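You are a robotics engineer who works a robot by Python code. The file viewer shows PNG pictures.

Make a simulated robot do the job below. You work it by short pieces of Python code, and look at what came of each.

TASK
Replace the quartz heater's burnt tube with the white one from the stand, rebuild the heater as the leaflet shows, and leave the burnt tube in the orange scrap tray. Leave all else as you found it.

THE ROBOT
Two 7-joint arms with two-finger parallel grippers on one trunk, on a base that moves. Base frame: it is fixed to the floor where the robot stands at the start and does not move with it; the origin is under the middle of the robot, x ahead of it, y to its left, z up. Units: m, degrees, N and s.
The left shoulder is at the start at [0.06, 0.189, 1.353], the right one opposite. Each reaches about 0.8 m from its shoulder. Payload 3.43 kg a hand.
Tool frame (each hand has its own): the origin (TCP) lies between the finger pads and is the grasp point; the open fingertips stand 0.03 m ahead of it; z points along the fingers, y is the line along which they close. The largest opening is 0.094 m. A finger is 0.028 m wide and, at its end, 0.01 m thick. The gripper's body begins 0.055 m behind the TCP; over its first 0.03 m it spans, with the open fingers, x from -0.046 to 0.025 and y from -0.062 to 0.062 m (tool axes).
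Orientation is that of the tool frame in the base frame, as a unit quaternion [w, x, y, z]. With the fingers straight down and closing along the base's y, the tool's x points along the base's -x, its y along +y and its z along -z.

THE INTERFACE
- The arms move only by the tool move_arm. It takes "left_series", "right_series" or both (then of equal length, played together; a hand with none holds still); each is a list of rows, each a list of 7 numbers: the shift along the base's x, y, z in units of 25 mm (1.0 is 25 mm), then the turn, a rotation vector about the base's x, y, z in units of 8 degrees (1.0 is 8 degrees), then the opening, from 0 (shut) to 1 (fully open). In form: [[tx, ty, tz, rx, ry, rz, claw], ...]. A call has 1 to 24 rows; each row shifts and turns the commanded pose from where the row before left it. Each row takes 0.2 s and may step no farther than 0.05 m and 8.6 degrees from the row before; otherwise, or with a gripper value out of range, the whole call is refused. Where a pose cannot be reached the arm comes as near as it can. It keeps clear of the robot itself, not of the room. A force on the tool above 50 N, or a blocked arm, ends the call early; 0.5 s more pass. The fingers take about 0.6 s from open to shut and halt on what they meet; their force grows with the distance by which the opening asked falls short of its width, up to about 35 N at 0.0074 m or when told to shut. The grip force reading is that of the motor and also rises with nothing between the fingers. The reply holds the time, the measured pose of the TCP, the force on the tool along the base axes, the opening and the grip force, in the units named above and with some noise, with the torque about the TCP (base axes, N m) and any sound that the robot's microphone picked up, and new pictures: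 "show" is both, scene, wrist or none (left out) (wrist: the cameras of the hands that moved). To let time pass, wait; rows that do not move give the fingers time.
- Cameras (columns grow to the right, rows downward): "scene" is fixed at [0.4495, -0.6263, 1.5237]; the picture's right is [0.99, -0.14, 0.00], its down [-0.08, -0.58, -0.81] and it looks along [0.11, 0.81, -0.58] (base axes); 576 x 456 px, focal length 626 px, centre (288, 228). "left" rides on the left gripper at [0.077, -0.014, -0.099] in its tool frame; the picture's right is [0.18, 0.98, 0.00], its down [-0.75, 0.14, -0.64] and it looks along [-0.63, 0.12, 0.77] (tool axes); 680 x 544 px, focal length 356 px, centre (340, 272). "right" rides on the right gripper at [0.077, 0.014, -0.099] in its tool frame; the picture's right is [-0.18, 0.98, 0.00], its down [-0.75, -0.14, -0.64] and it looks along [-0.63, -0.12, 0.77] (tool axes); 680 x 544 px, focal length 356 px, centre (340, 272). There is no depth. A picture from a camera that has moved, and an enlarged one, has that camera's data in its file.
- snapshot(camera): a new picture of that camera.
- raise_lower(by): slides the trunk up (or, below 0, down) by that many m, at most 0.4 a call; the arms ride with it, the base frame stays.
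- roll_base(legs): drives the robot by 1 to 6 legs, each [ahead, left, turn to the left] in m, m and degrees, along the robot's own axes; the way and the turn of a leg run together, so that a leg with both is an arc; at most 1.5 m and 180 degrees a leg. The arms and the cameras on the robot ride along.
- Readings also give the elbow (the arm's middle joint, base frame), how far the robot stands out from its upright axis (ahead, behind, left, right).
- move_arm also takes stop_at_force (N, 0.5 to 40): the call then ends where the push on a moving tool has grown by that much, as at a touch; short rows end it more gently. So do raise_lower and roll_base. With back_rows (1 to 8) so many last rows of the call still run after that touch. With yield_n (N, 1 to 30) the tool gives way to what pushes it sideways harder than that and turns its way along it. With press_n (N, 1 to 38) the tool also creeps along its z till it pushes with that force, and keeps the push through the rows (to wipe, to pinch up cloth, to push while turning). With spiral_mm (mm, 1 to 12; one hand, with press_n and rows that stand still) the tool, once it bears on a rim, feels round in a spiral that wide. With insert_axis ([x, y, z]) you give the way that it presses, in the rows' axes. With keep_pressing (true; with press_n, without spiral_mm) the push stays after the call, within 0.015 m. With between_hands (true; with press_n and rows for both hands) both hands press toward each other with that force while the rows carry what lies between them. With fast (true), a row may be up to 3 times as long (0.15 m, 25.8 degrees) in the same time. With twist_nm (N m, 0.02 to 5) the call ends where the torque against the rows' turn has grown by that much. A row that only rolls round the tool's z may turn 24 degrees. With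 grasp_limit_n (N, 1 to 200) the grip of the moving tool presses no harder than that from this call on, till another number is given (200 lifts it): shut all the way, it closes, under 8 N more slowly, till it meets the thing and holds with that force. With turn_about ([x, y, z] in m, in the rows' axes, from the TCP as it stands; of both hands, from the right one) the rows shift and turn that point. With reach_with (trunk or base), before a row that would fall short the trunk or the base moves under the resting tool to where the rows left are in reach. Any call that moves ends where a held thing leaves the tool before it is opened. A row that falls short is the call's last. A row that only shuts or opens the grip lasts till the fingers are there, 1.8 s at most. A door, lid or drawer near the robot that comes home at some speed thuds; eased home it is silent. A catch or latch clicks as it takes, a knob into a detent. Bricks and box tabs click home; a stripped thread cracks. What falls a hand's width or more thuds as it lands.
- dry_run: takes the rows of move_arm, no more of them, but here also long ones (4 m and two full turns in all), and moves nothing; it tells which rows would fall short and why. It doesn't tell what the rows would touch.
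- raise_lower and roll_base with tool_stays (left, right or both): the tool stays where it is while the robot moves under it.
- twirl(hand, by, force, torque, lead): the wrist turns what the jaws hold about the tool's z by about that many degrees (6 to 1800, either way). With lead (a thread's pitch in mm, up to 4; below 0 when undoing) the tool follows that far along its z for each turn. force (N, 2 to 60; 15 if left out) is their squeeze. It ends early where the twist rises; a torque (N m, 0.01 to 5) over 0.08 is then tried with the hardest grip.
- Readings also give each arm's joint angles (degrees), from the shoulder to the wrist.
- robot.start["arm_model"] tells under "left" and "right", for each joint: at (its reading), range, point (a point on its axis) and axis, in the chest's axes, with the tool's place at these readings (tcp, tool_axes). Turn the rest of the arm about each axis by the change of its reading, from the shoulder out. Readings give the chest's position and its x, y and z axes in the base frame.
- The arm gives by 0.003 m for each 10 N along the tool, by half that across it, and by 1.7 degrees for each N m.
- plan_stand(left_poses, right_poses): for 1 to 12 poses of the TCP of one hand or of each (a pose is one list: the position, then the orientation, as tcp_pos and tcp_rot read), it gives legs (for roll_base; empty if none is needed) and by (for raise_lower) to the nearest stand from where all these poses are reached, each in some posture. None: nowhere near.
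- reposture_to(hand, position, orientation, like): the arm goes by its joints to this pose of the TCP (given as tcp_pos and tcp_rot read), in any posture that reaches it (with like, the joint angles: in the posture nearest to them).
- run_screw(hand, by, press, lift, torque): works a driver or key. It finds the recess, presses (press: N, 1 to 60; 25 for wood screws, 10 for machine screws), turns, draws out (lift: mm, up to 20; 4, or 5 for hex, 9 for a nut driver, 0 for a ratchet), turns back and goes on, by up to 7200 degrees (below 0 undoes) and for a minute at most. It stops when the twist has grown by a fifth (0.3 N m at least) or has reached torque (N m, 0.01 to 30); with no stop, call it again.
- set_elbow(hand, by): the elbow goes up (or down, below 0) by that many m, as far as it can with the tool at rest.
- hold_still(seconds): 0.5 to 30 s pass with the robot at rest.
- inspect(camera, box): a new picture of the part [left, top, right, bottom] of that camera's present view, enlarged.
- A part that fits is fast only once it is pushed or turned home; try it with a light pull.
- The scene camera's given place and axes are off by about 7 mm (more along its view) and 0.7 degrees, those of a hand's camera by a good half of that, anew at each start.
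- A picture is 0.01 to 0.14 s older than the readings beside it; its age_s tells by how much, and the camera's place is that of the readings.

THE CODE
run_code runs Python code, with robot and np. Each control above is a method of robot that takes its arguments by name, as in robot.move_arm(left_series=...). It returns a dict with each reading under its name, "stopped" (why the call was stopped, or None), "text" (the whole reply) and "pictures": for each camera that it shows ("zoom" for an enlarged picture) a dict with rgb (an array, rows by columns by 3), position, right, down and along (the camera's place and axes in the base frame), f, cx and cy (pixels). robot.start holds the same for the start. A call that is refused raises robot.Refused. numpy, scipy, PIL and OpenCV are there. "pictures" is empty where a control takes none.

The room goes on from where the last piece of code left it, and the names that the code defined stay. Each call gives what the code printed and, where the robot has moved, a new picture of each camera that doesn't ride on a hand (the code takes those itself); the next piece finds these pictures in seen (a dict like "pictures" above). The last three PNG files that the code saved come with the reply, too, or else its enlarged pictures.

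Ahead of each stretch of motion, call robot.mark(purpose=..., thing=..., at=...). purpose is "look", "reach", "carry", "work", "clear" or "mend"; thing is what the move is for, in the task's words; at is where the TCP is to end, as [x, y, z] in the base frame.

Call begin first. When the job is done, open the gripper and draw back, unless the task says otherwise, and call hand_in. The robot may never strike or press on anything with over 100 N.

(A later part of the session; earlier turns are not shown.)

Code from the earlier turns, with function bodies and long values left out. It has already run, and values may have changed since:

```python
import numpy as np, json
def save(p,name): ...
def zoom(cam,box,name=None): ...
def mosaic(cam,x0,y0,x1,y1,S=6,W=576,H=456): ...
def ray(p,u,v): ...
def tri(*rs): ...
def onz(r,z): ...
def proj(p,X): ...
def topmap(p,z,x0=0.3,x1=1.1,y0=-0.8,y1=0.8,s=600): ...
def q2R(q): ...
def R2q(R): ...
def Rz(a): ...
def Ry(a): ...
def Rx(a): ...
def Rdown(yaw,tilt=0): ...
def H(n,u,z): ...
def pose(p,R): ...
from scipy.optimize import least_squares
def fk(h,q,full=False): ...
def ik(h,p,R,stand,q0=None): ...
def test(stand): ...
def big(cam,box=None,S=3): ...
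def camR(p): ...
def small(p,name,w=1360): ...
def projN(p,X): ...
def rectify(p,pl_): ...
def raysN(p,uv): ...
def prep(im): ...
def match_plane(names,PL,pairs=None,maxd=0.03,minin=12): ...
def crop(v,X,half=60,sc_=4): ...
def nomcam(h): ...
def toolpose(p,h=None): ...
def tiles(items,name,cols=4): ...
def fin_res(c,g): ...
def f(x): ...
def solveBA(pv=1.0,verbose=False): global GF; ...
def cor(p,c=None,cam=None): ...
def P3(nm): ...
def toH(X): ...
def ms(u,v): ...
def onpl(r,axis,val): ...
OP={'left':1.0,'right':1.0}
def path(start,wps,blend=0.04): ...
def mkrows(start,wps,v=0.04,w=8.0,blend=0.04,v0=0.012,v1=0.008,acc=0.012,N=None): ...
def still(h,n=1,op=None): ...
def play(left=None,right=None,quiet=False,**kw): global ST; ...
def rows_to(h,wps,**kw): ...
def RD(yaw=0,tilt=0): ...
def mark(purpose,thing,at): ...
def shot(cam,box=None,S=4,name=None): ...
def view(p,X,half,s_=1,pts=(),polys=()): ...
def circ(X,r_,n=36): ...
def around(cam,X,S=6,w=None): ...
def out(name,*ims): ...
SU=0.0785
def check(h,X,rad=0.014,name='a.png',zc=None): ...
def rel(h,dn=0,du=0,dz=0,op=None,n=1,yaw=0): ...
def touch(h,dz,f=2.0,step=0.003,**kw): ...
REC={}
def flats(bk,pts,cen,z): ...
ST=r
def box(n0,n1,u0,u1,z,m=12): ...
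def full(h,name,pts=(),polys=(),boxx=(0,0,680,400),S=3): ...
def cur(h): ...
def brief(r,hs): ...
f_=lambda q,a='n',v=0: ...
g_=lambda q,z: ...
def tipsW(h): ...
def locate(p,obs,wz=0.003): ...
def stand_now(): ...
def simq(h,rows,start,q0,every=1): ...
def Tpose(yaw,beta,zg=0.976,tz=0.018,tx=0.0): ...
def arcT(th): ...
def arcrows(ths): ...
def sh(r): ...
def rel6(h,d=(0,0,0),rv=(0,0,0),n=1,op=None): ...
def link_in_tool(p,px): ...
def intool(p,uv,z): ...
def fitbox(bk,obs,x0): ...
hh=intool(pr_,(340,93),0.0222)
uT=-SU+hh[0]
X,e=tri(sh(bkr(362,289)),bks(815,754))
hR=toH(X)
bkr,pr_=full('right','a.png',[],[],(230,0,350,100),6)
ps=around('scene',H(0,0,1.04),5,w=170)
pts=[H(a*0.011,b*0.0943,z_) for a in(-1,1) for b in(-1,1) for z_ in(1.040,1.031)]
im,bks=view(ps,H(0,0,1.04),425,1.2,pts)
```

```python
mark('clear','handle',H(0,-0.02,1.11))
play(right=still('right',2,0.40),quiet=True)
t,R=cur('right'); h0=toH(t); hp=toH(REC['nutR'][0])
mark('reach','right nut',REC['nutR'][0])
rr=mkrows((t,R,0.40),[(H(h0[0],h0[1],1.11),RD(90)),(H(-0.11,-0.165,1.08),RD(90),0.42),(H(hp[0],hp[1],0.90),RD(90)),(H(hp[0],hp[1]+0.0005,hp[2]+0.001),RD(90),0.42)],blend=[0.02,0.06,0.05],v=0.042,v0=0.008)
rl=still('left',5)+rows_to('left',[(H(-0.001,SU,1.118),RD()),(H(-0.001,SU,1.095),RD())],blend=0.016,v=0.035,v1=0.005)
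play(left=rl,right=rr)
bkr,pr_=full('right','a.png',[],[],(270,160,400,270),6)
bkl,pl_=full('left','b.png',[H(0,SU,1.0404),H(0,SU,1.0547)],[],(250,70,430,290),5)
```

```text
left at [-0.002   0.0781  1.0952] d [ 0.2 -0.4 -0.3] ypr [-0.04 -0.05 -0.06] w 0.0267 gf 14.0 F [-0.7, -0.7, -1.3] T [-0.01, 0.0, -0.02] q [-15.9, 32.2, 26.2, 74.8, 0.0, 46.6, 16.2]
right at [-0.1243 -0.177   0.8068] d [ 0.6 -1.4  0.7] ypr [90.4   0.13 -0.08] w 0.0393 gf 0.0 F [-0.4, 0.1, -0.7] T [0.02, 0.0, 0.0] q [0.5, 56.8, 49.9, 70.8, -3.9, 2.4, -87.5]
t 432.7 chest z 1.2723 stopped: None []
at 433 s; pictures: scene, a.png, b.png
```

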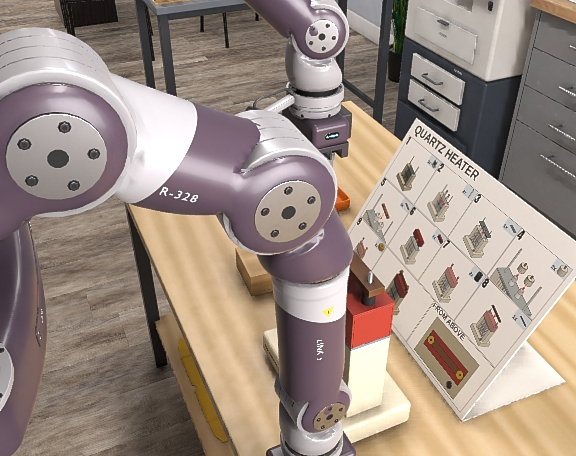

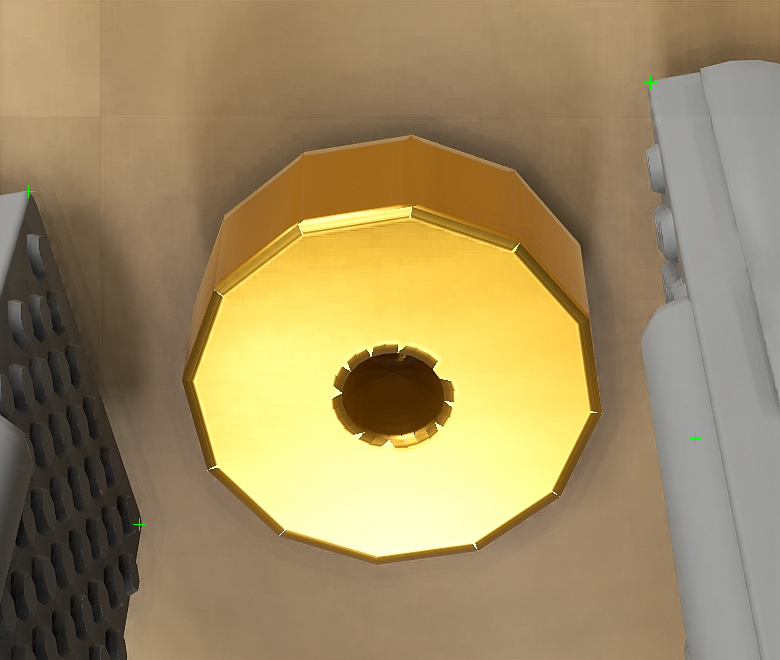

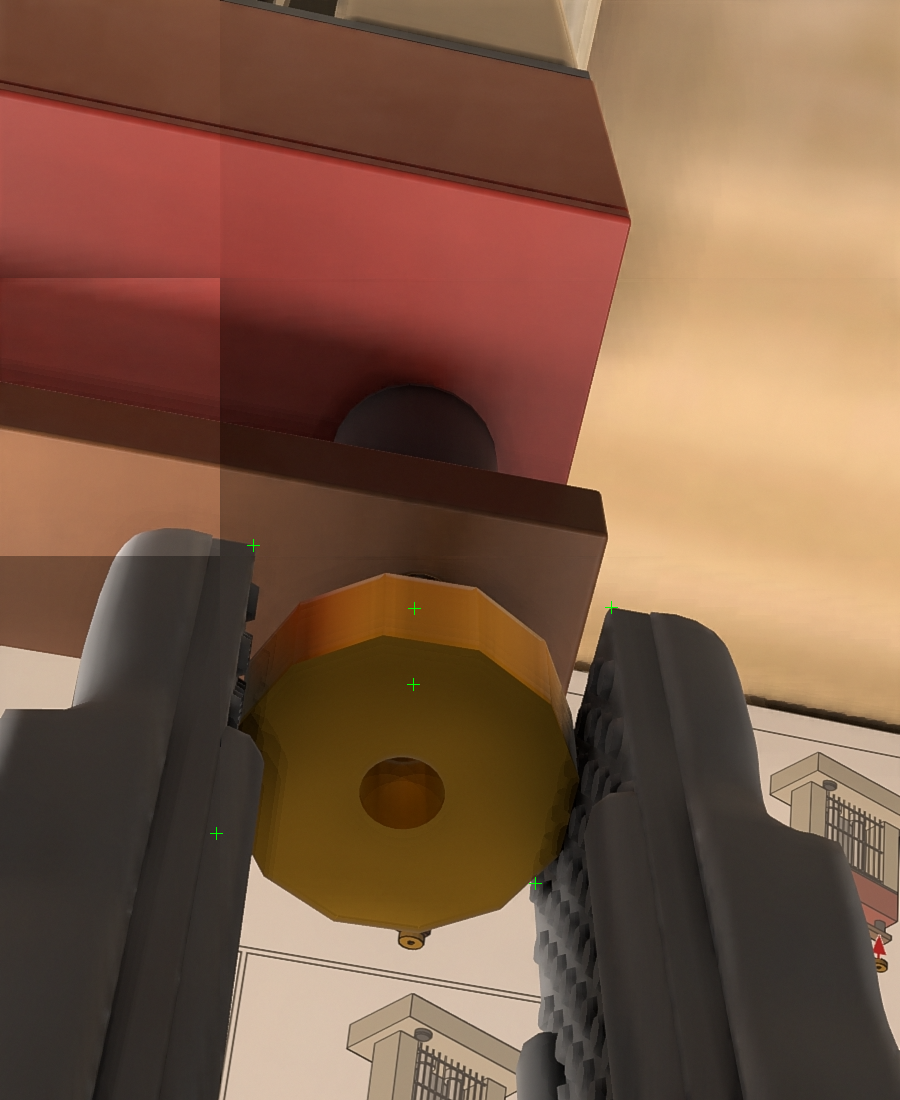

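```python
def nut_fit(p,verts):
    q=cor(p); t,R=toolpose(p)
    def f(x):
        o=[]
        for i,uv in verts:
            a=np.radians(x[3]+30*i); o.append(projN(q,t+R@(x[:3]+x[4]*np.array([np.cos(a),np.sin(a),0])))-uv)
        return np.r_[np.concatenate(o),(x[4]-0.014)/0.00005]
    best=min((least_squares(f,[0,0,0.02,a0,0.014],x_scale=[.001,.001,.001,1,.001]) for a0 in(-60,0,60,180)),key=lambda s:s.cost)
    print(best.x,np.round(np.abs(best.fun).max(),1)); return best.x
x=nut_fit(pr_,[(0,(411,206)),(1,(520,243)),(2,(589,318)),(3,(601,413)),(4,(559,496)),(5,(477,550)),(6,(377,564)),(7,(279,535)),(8,(207,469)),(9,(183,380)),(10,(214,290)),(11,(298,223))])
print(intool(pr_,(393,396),0.8068-0.7845))
```

```text
[-0.0014  0.001   0.0222 15.8715  0.014 ] 1.3
[-0.0015  0.001   0.0223]
at 433 s; pictures: none, as the robot has not moved
```

```python
play(right=rel('right',-0.0008,0.0012,-0.002,0.35,2)+still('right',3,0.0),grasp_limit_n=15)
if ST['right_gripper_width']>0.024:
    mark('carry','right nut',H(-0.02,-0.19,1.11))
    t,R=cur('right'); h0=toH(t)
    play(right=mkrows((t,R,0),[(H(h0[0],h0[1],0.89),RD(90)),(H(-0.10,-0.20,1.04),RD(90)),(H(-0.02,-0.19,1.11),RD(90))],blend=0.05,v=0.042,v0=0.008))
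bkr,pr_=full('right','a.png',[],[],(270,160,400,270),6)
bkl,pl_=full('left','b.png',[],[],(250,70,430,290),5)
ps=around('scene',H(0,SU,1.055),6); im,bks=view(ps,H(0,SU,1.055),130,4,[H(0,SU,1.0547),H(0,SU,1.0404)]); out('c.png',im)
```

```text
right at [-0.1252 -0.1743  0.8047] d [ 0.5 -1.  -0.1] ypr [90.31  0.08  0.05] w 0.0267 gf 14.3 F [-0.1, -0.5, -0.6] T [0.0, 0.01, 0.0] q [0.2, 57.6, 49.2, 70.7, -2.4, 2.5, -88.6]
t 434.4 chest z 1.2723 stopped: None []
right at [-0.0191 -0.1904  1.1091] d [ 0.2 -1.2  0.8] ypr [89.87  0.1  -0.04] w 0.0267 gf 14.8 F [0.5, 0.4, -0.5] T [-0.01, -0.03, -0.01] q [2.2, 24.4, 29.0, 82.5, -0.1, 44.1, -92.4]
t 437.2 chest z 1.2723 stopped: None []
at 437 s; pictures: scene, a.png, b.png, c.png
```

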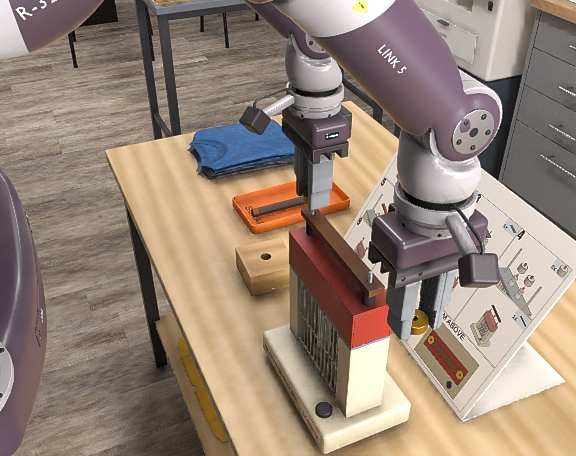

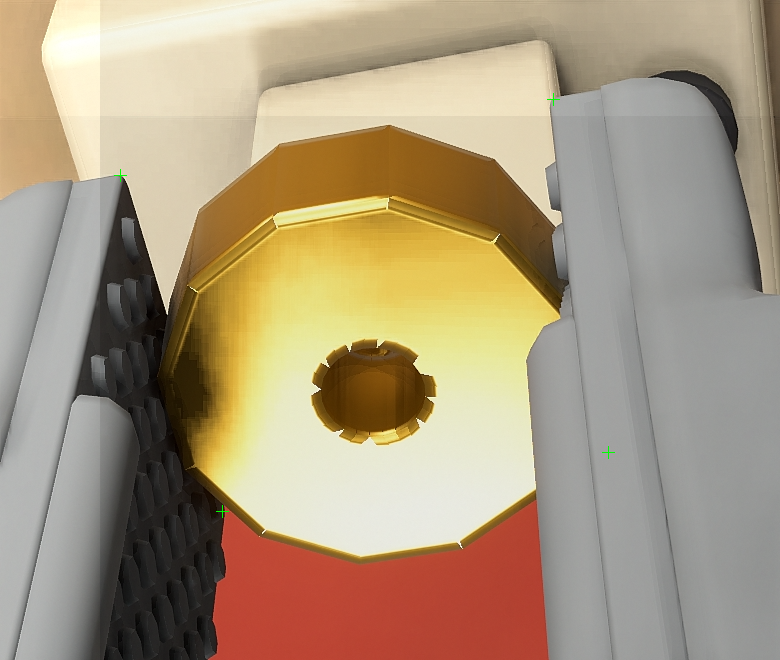

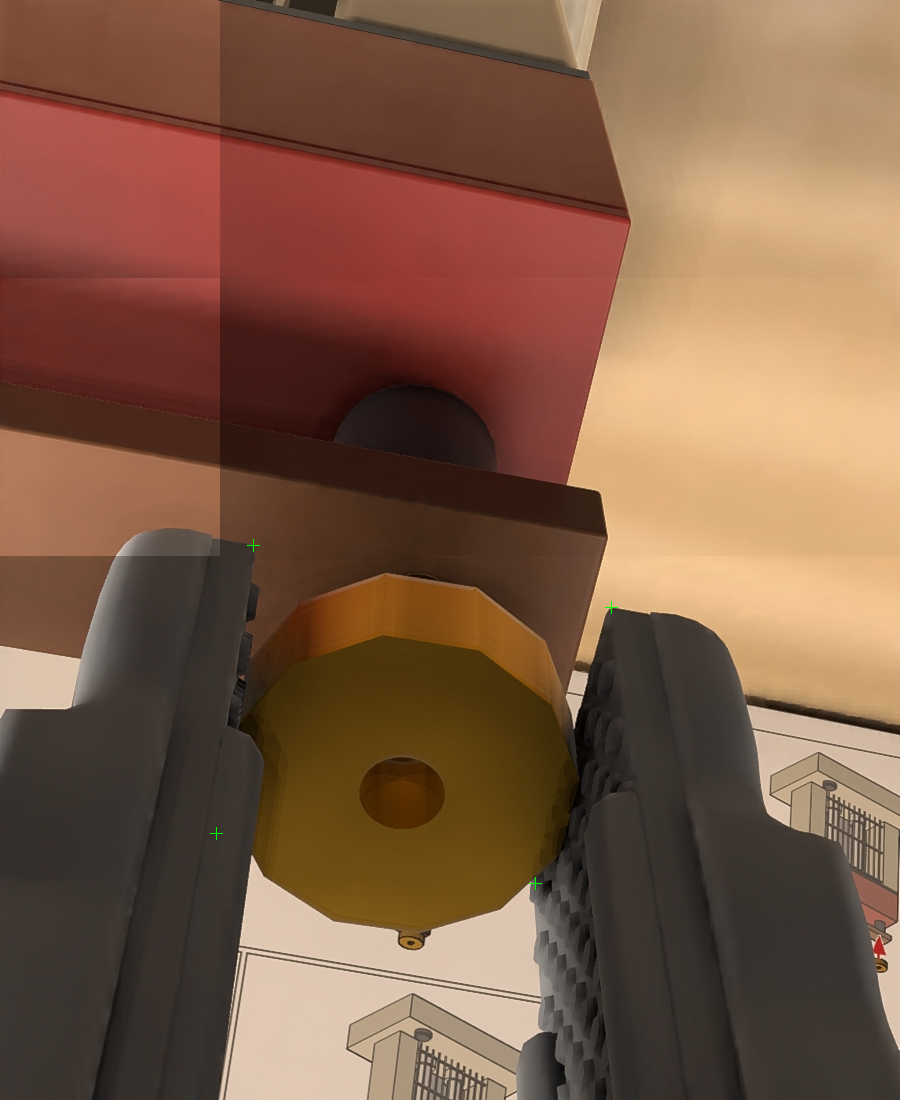

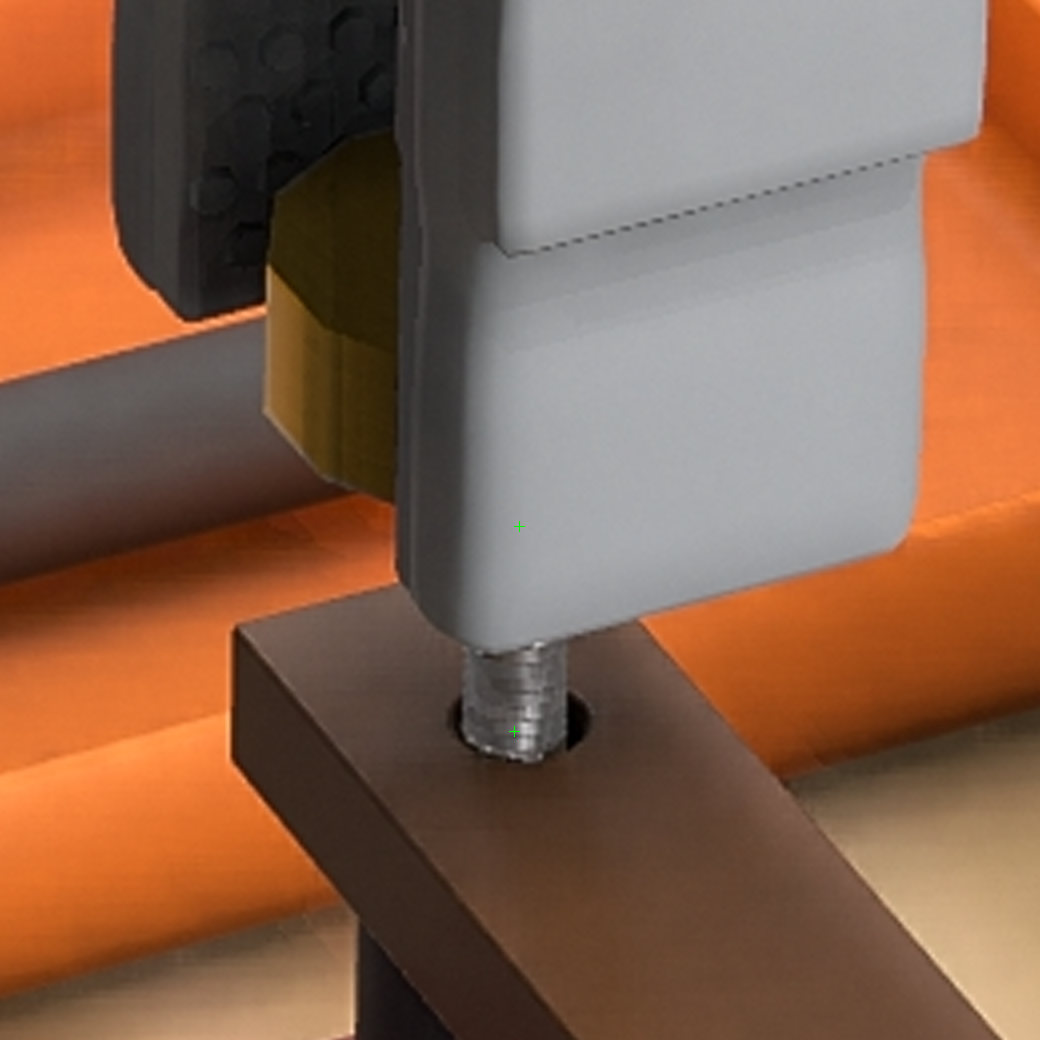

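```python
xl=nut_fit(pl_,[(0,(474,649)),(1,(548,699)),(2,(578,780)),(4,(501,909)),(5,(417,933)),(6,(333,921)),(7,(265,877)),(10,(296,662)),(11,(384,635))])
cw=onz(bks(233,630),1.0404); print('corner',toH(cw))
tt,R=locate(pl_,[((607,535),cw),((589,77),H(-0.0297,0.0946,0.952))],wz=0.0015)
nc=tt+R@xl[:3]; print('nut top',toH(nc),'bottom',toH(nc+R[:,2]*0.015))
vs_=[tt+R@(xl[:3]+[0.014*np.cos(np.radians(xl[3]+30*i)),0.014*np.sin(np.radians(xl[3]+30*i)),dz]) for i in range(12) for dz in(0.0003,0.0097)]
im,bks=view(ps,H(0,SU,1.055),130,4,vs_); out('c.png',im)
```

```text
[ 0.0001 -0.0001  0.0197 14.108   0.014 ] 4.4
corner [-0.0104  0.0945  1.0404]
true tool [-0.0017  0.0776  1.0953] shift [ 0.0001 -0.      0.0003] res [-1.6  0.1  2.1 -0.2]
nut top [-0.0018  0.0775  1.0756] bottom [-0.0018  0.0775  1.0606]
at 437 s; pictures: c.png
```

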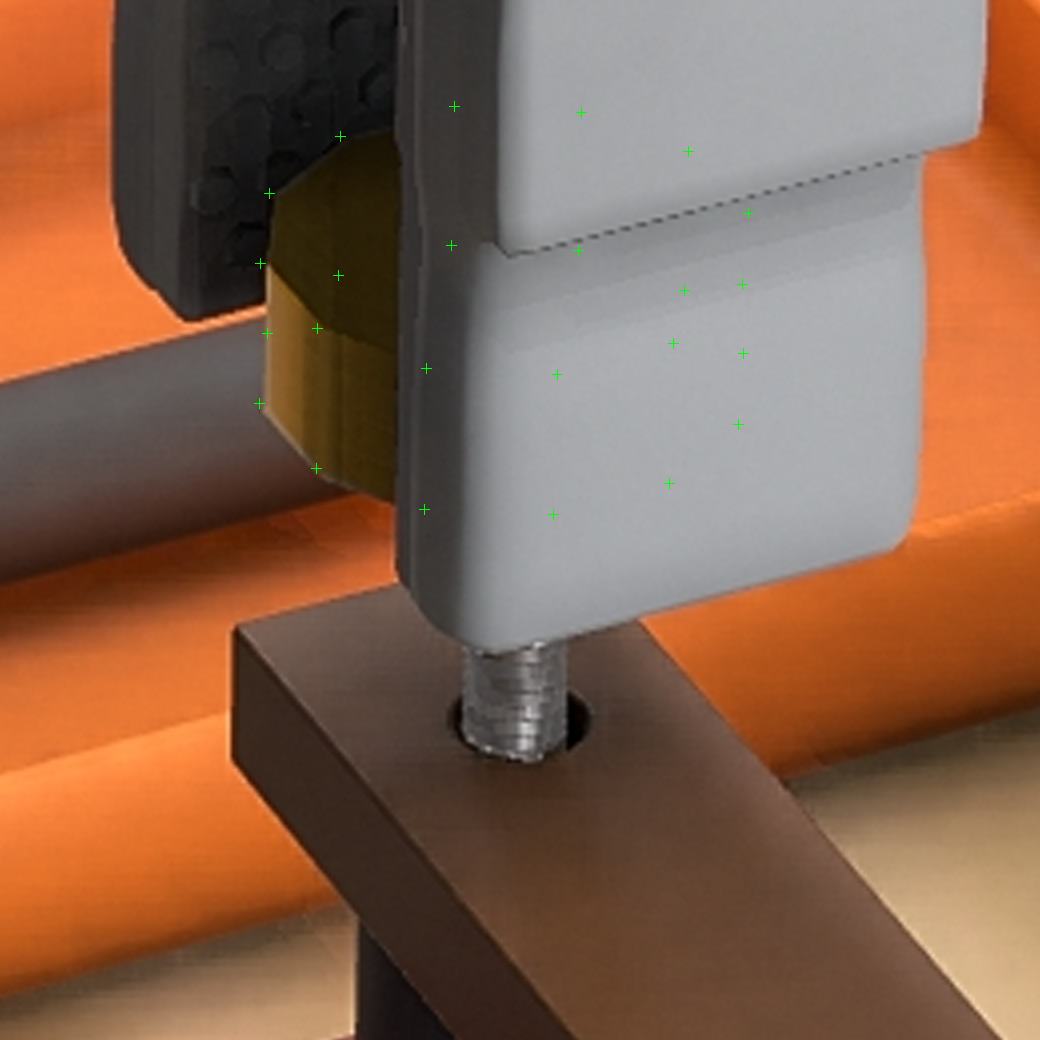

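```python
mark('carry','left nut',H(0,SU,1.079))
play(left=rel('left',0.0012,0.0008,-0.0035,None,2)+still('left',1))
bkl,pl_=full('left','b.png',[],[],(250,70,430,290),5)
ps=around('scene',H(0,SU,1.055),6)
def nutpts(c,R,a0): return [c+R@np.array([0.014*np.cos(np.radians(a0+30*i)),0.014*np.sin(np.radians(a0+30*i)),dz]) for i in range(12) for dz in(0.0003,0.0097)]
im,bks=view(ps,H(0,SU,1.055),130,4,nutpts(H(0,SU,1.072),R,xl[3])); out('c.png',im)
```

```text
left at [-0.0005  0.0788  1.0925] d [ 0.1 -0.2 -0.4] ypr [-0.07 -0.03 -0.1 ] w 0.0267 gf 13.7 F [-0.2, -1.3, -1.0] T [0.0, -0.03, -0.01] q [-15.7, 33.0, 26.2, 74.1, 0.0, 46.5, 16.0]
t 437.8 chest z 1.2723 stopped: None []
at 438 s; pictures: scene, b.png, c.png
```

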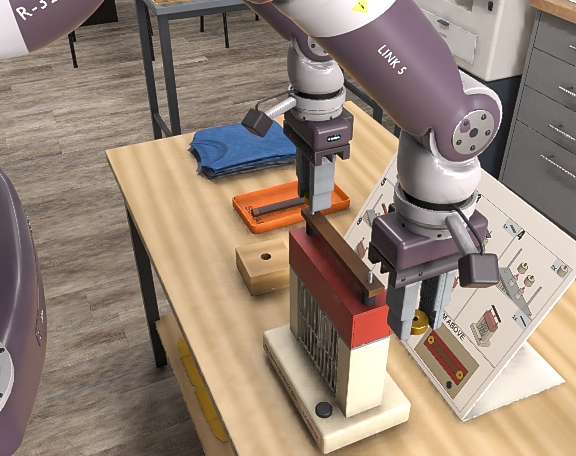

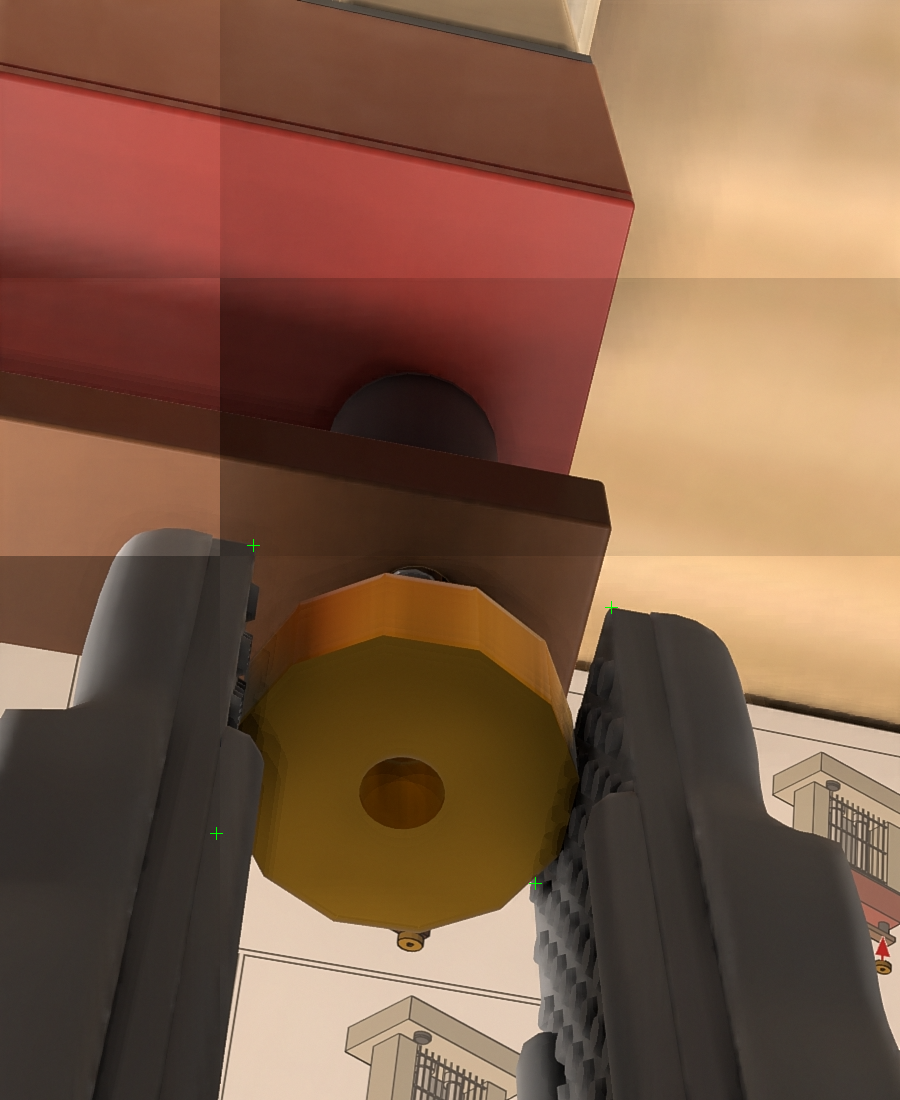

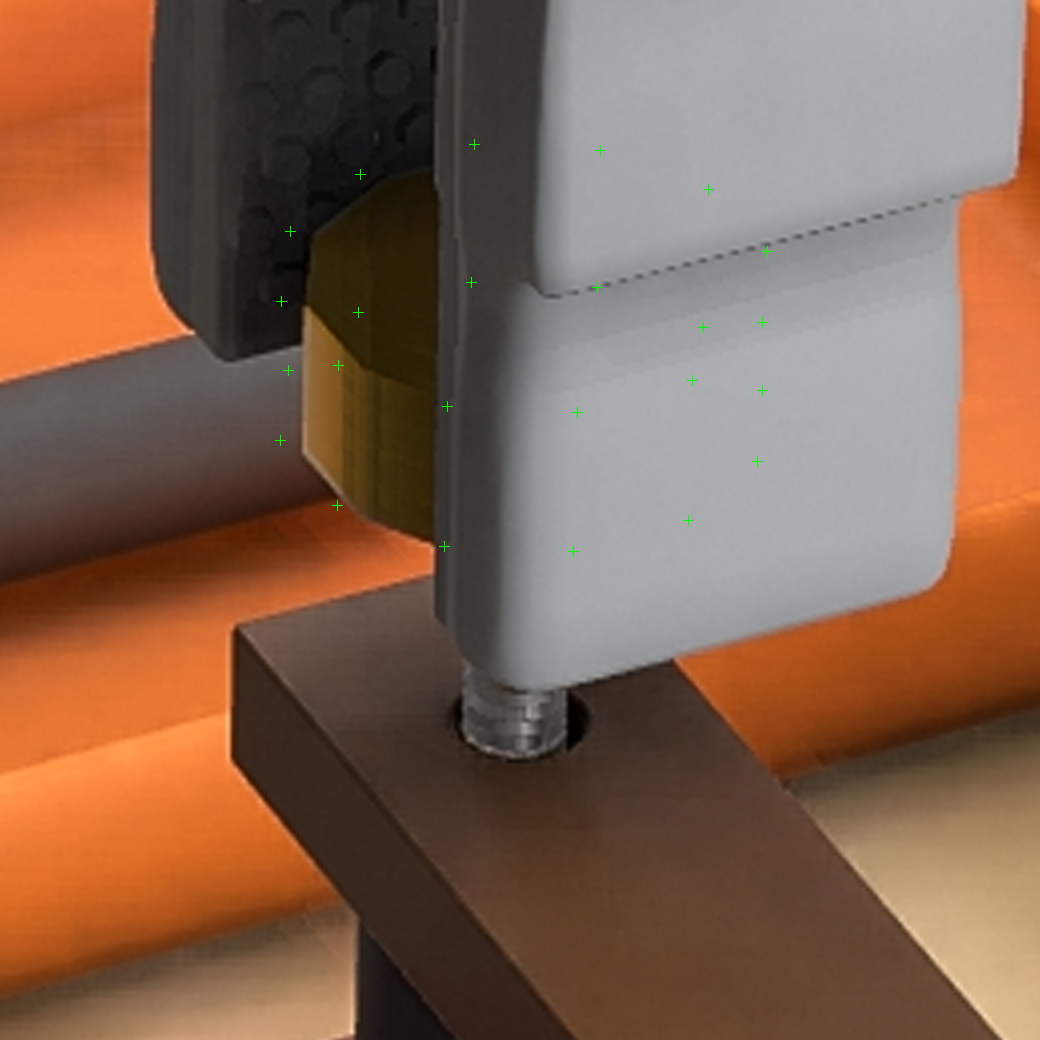

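```python
tt,R=locate(pl_,[((611,527),cw),((591,62),H(-0.0297,0.0946,0.952))],wz=0.0015)
nc=toH(tt+R@xl[:3]); print(nc, 'stud',toH(onz(bkl(412,567+27),1.0404))+toH(tt)-toH(toolpose(pl_)[0]))
```

```text
true tool [0.0006 0.0782 1.0918] shift [ 0.001  -0.0004 -0.0003] res [-1.9 -0.   2.6  0.1]
[0.0006 0.0781 1.0722] stud [-0.0004  0.0783  1.0401]
at 438 s; pictures: none, as the robot has not moved
```

```python
r=play(left=rel('left',-0.0008,0.0002,-0.001,None,1)+rel('left',0,0,-0.017,None,6),stop_at_force=3)
bk,bk2=check('left',H(0,SU,1.060))
```

```text
left at [-0.0005  0.0791  1.0809] d [-0.   0.6 -0.4] ypr [-0.03  0.02 -0.02] w 0.0267 gf 13.7 F [-0.8, -0.5, 0.3] T [0.01, 0.02, 0.02] q [-15.8, 34.0, 26.8, 74.1, 0.0, 45.0, 16.1]
t 439.6 chest z 1.2723 stopped: stopped in row 6 (left hand): the force on the tool changed by as much as was asked; the commanded pose now lies on the row's line, as far along as the tool got []
axis at [-0.0006  0.0797  1.06  ]
at 440 s; pictures: scene, a.png
```

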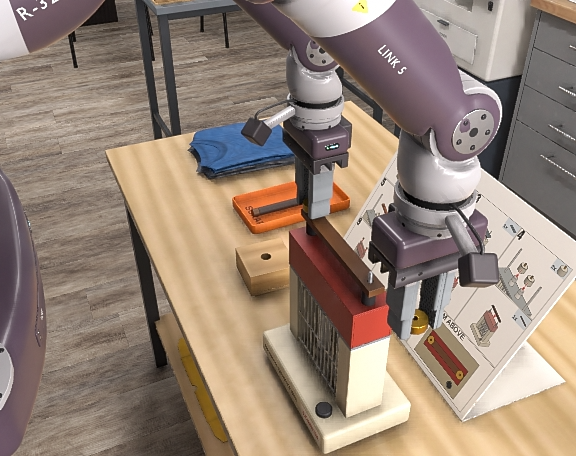

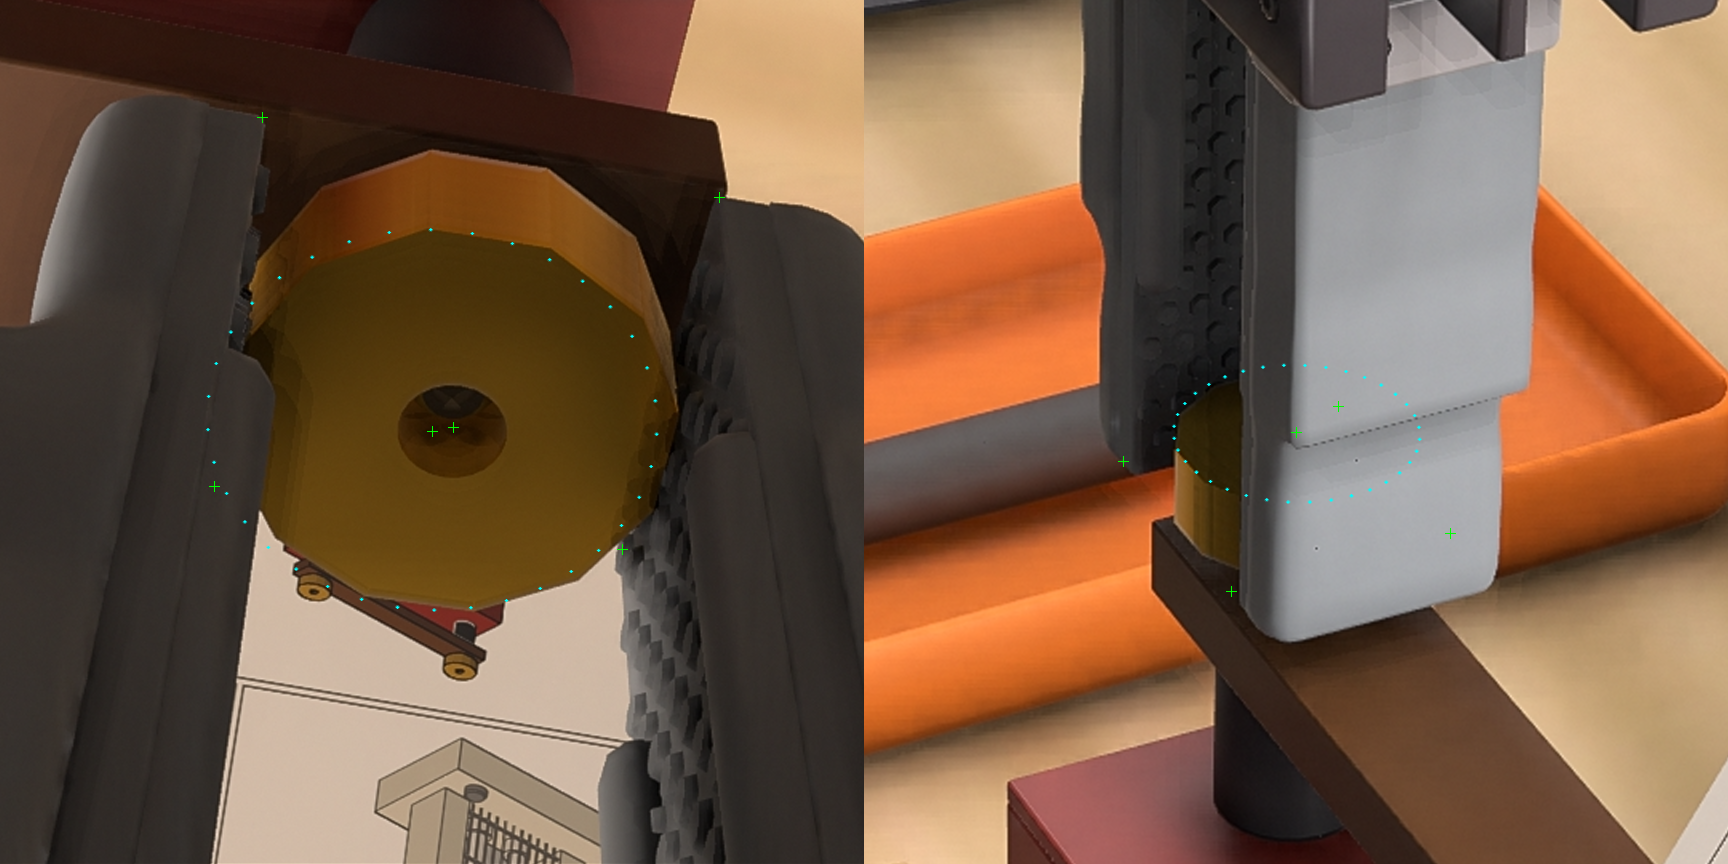

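```python
mark('work','left nut',H(0,SU,1.076))
play(left=rel('left',0,0,-0.0005,None,1),grasp_limit_n=200,quiet=True)
r=robot.twirl(hand='left',by=1800,force=12,torque=0.35,lead=1.0); ST=r
brief(r,['left'])
bk,bk2=check('left',H(0,SU,1.0555))
```

```text
left at [-0.0015  0.079   1.078 ] d [ 0.1 -0.1  0.4] ypr [-161.24   -0.33    0.87] w 0.0417 gf 0.0 F [0.2, 0.1, 0.6] T [0.02, 0.03, -0.01] q [-15.4, 34.4, 25.9, 75.2, 1.3, 44.1, -146.3]
t 507.0 chest z 1.2723 stopped: None ['fingers rolled: 1240.0', 'strokes: 8']
axis at [-0.0014  0.0786  1.0555]
at 507 s; pictures: scene, a.png
```

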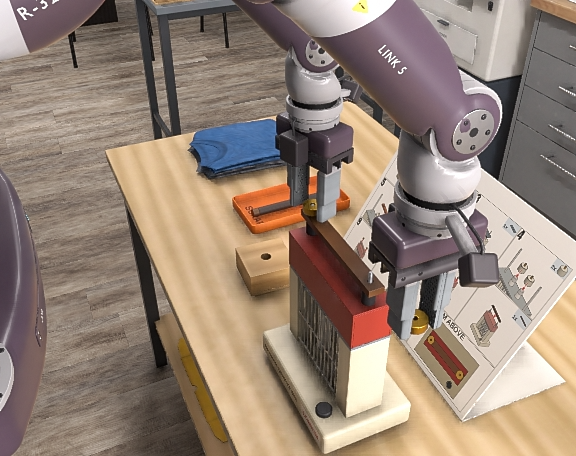

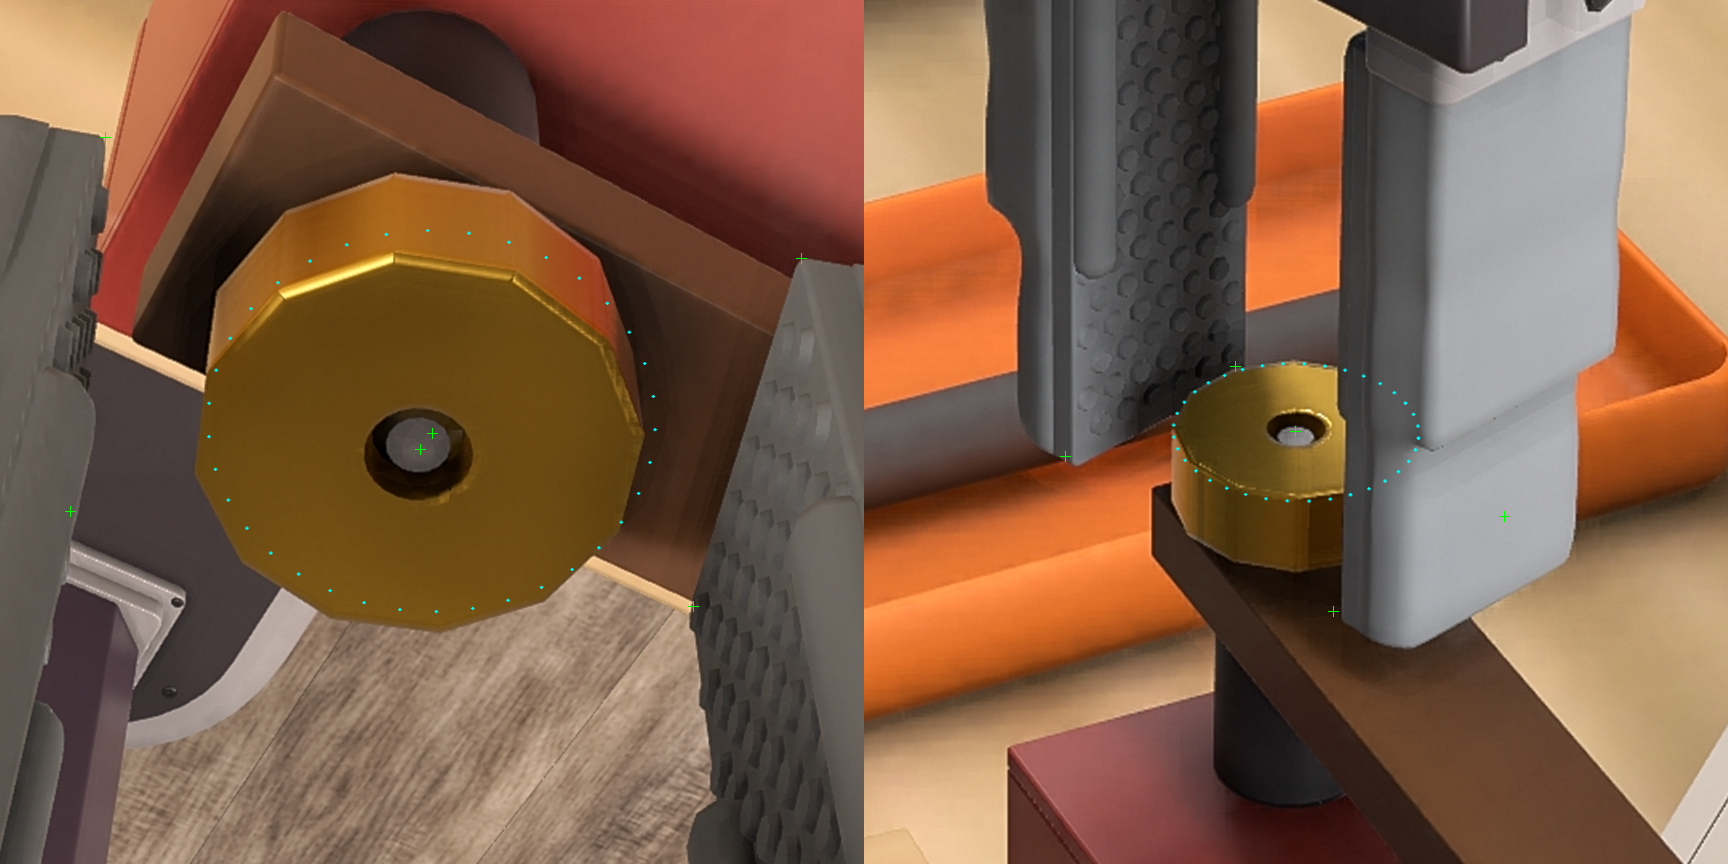

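```python
r=robot.twirl(hand='left',by=720,force=12,torque=0.35,lead=1.0); ST=r
brief(r,['left'])
bk,bk2=check('left',H(0,SU,1.0555))
```

```text
left at [-0.0011  0.0791  1.0766] d [-0.2  1.   0. ] ypr [-13.69  -0.49  -0.03] w 0.0414 gf 0.0 F [-0.2, 0.0, 0.1] T [-0.01, 0.03, 0.03] q [-15.8, 34.7, 25.7, 75.3, 0.0, 43.7, 2.6]
t 575.8 chest z 1.2723 stopped: the twist at the wrist rose to the torque asked for ['fingers rolled: 390.0', 'strokes: 9']
axis at [-0.0011  0.08    1.0555]
at 576 s; pictures: scene, a.png
```

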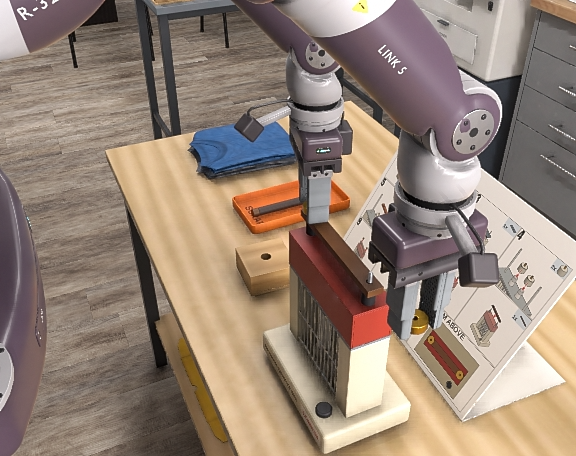

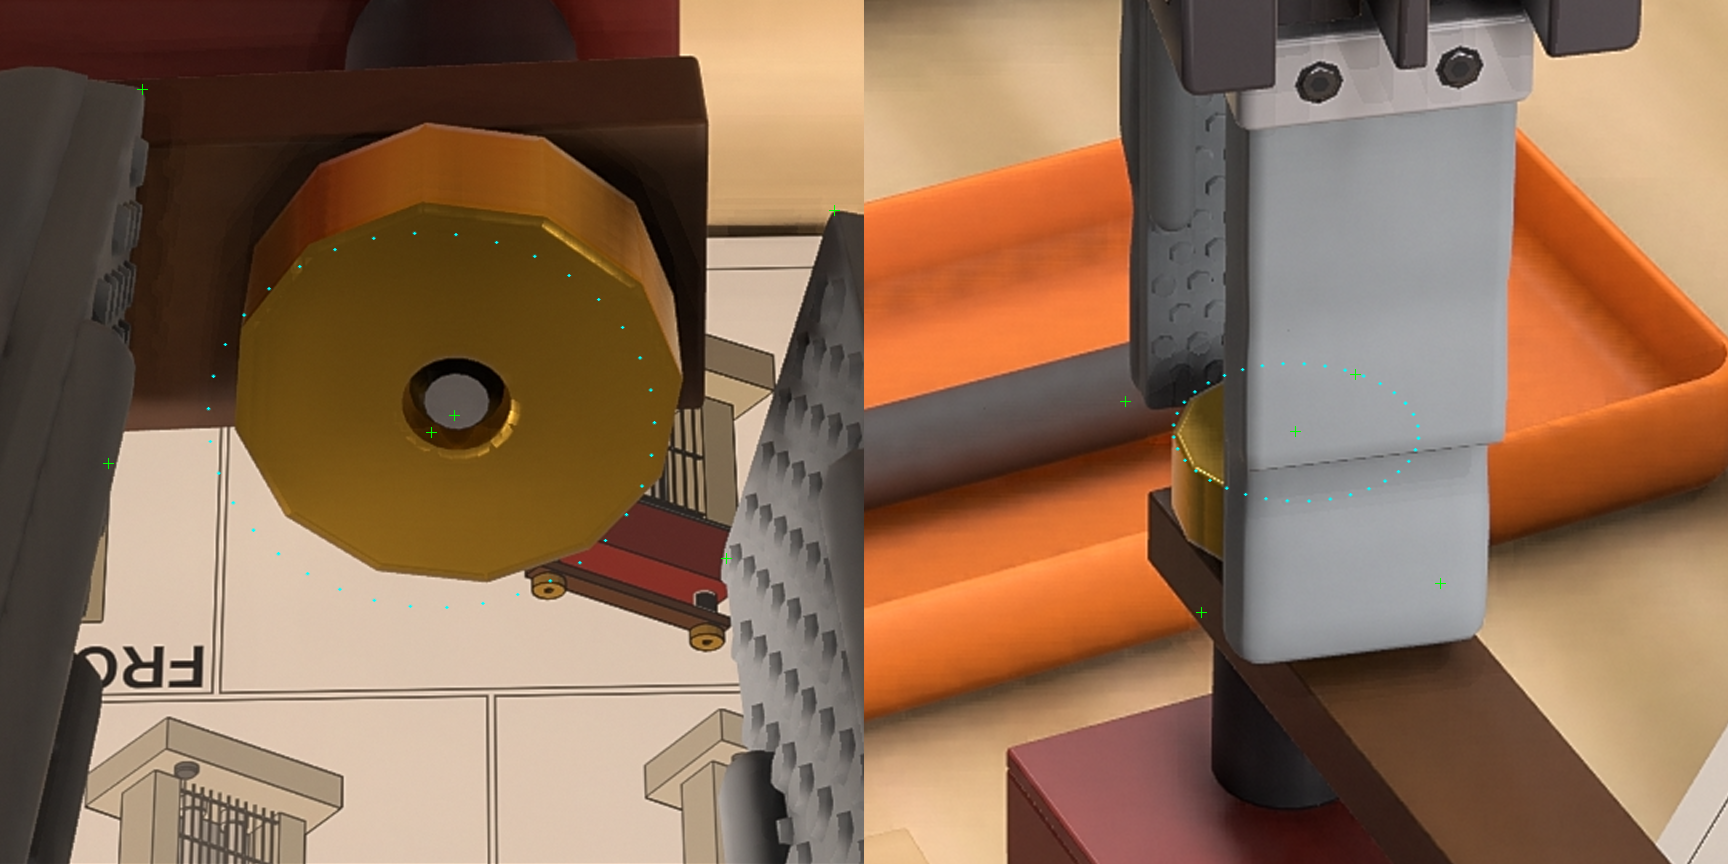

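```python
xr=nut_fit(pr_,[(0,(388,197)),(1,(499,234)),(5,(461,549)),(6,(360,563)),(7,(261,536)),(8,(188,468)),(9,(161,378)),(10,(190,286)),(11,(273,213))])
ps=around('scene',H(0,-SU,1.05),6); im,bks=view(ps,H(0,-SU,1.05),130,3,[H(0,-SU,1.0547),H(0,-SU,1.0404)]); out('a.png',im)
t,R=cur('left'); h0=toH(t); OP['left']=0.44
mark('carry','right nut',H(0,-SU,1.08))
rl=mkrows((t,R,0.44),[(H(h0[0],h0[1],1.125),R),(H(-0.17,0.19,1.17),RD(0),1.0)],blend=0.025,v=0.04,v0=0.008)
rr=still('right',2)+rows_to('right',[(H(-0.0012,-SU+xr[0]-0.0005,1.117),RD(90)),(H(-0.0012,-SU+xr[0]-0.0005,1.093),RD(90))],blend=0.016,v=0.03,v1=0.005)
play(left=rl,right=rr)
bkr,pr_=full('right','b.png',[],[],(250,70,430,290),5)
ps=around('scene',H(0,-SU,1.06),6); t,R=cur('right')
im,bks=view(ps,H(0,-SU,1.06),150,3.5,nutpts(H(0,-SU,t[2]-xr[2]),R,xr[3])); out('c.png',im)
```

```text
[ 0.0004  0.0001  0.0202 15.1994  0.014 ] 4.2
left at [-0.1707  0.1905  1.172 ] d [0.1 0.6 0.2] ypr [-0.02 -0.06  0.09] w 0.094 gf 0.1 F [-1.1, -0.1, -1.0] T [-0.01, 0.01, 0.02] q [-3.5, -7.7, 32.3, 116.4, -0.1, 38.9, 3.9]
right at [-0.0026 -0.0791  1.0916] d [-0.6 -0.5  0.3] ypr [89.88  0.09  0.08] w 0.0267 gf 14.5 F [-0.6, -0.1, -0.5] T [0.01, 0.0, 0.02] q [-12.1, 32.0, 27.3, 75.7, -0.1, 45.0, -78.1]
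t 578.7 chest z 1.2782 stopped: None []
at 579 s; pictures: scene, a.png, b.png, c.png
```

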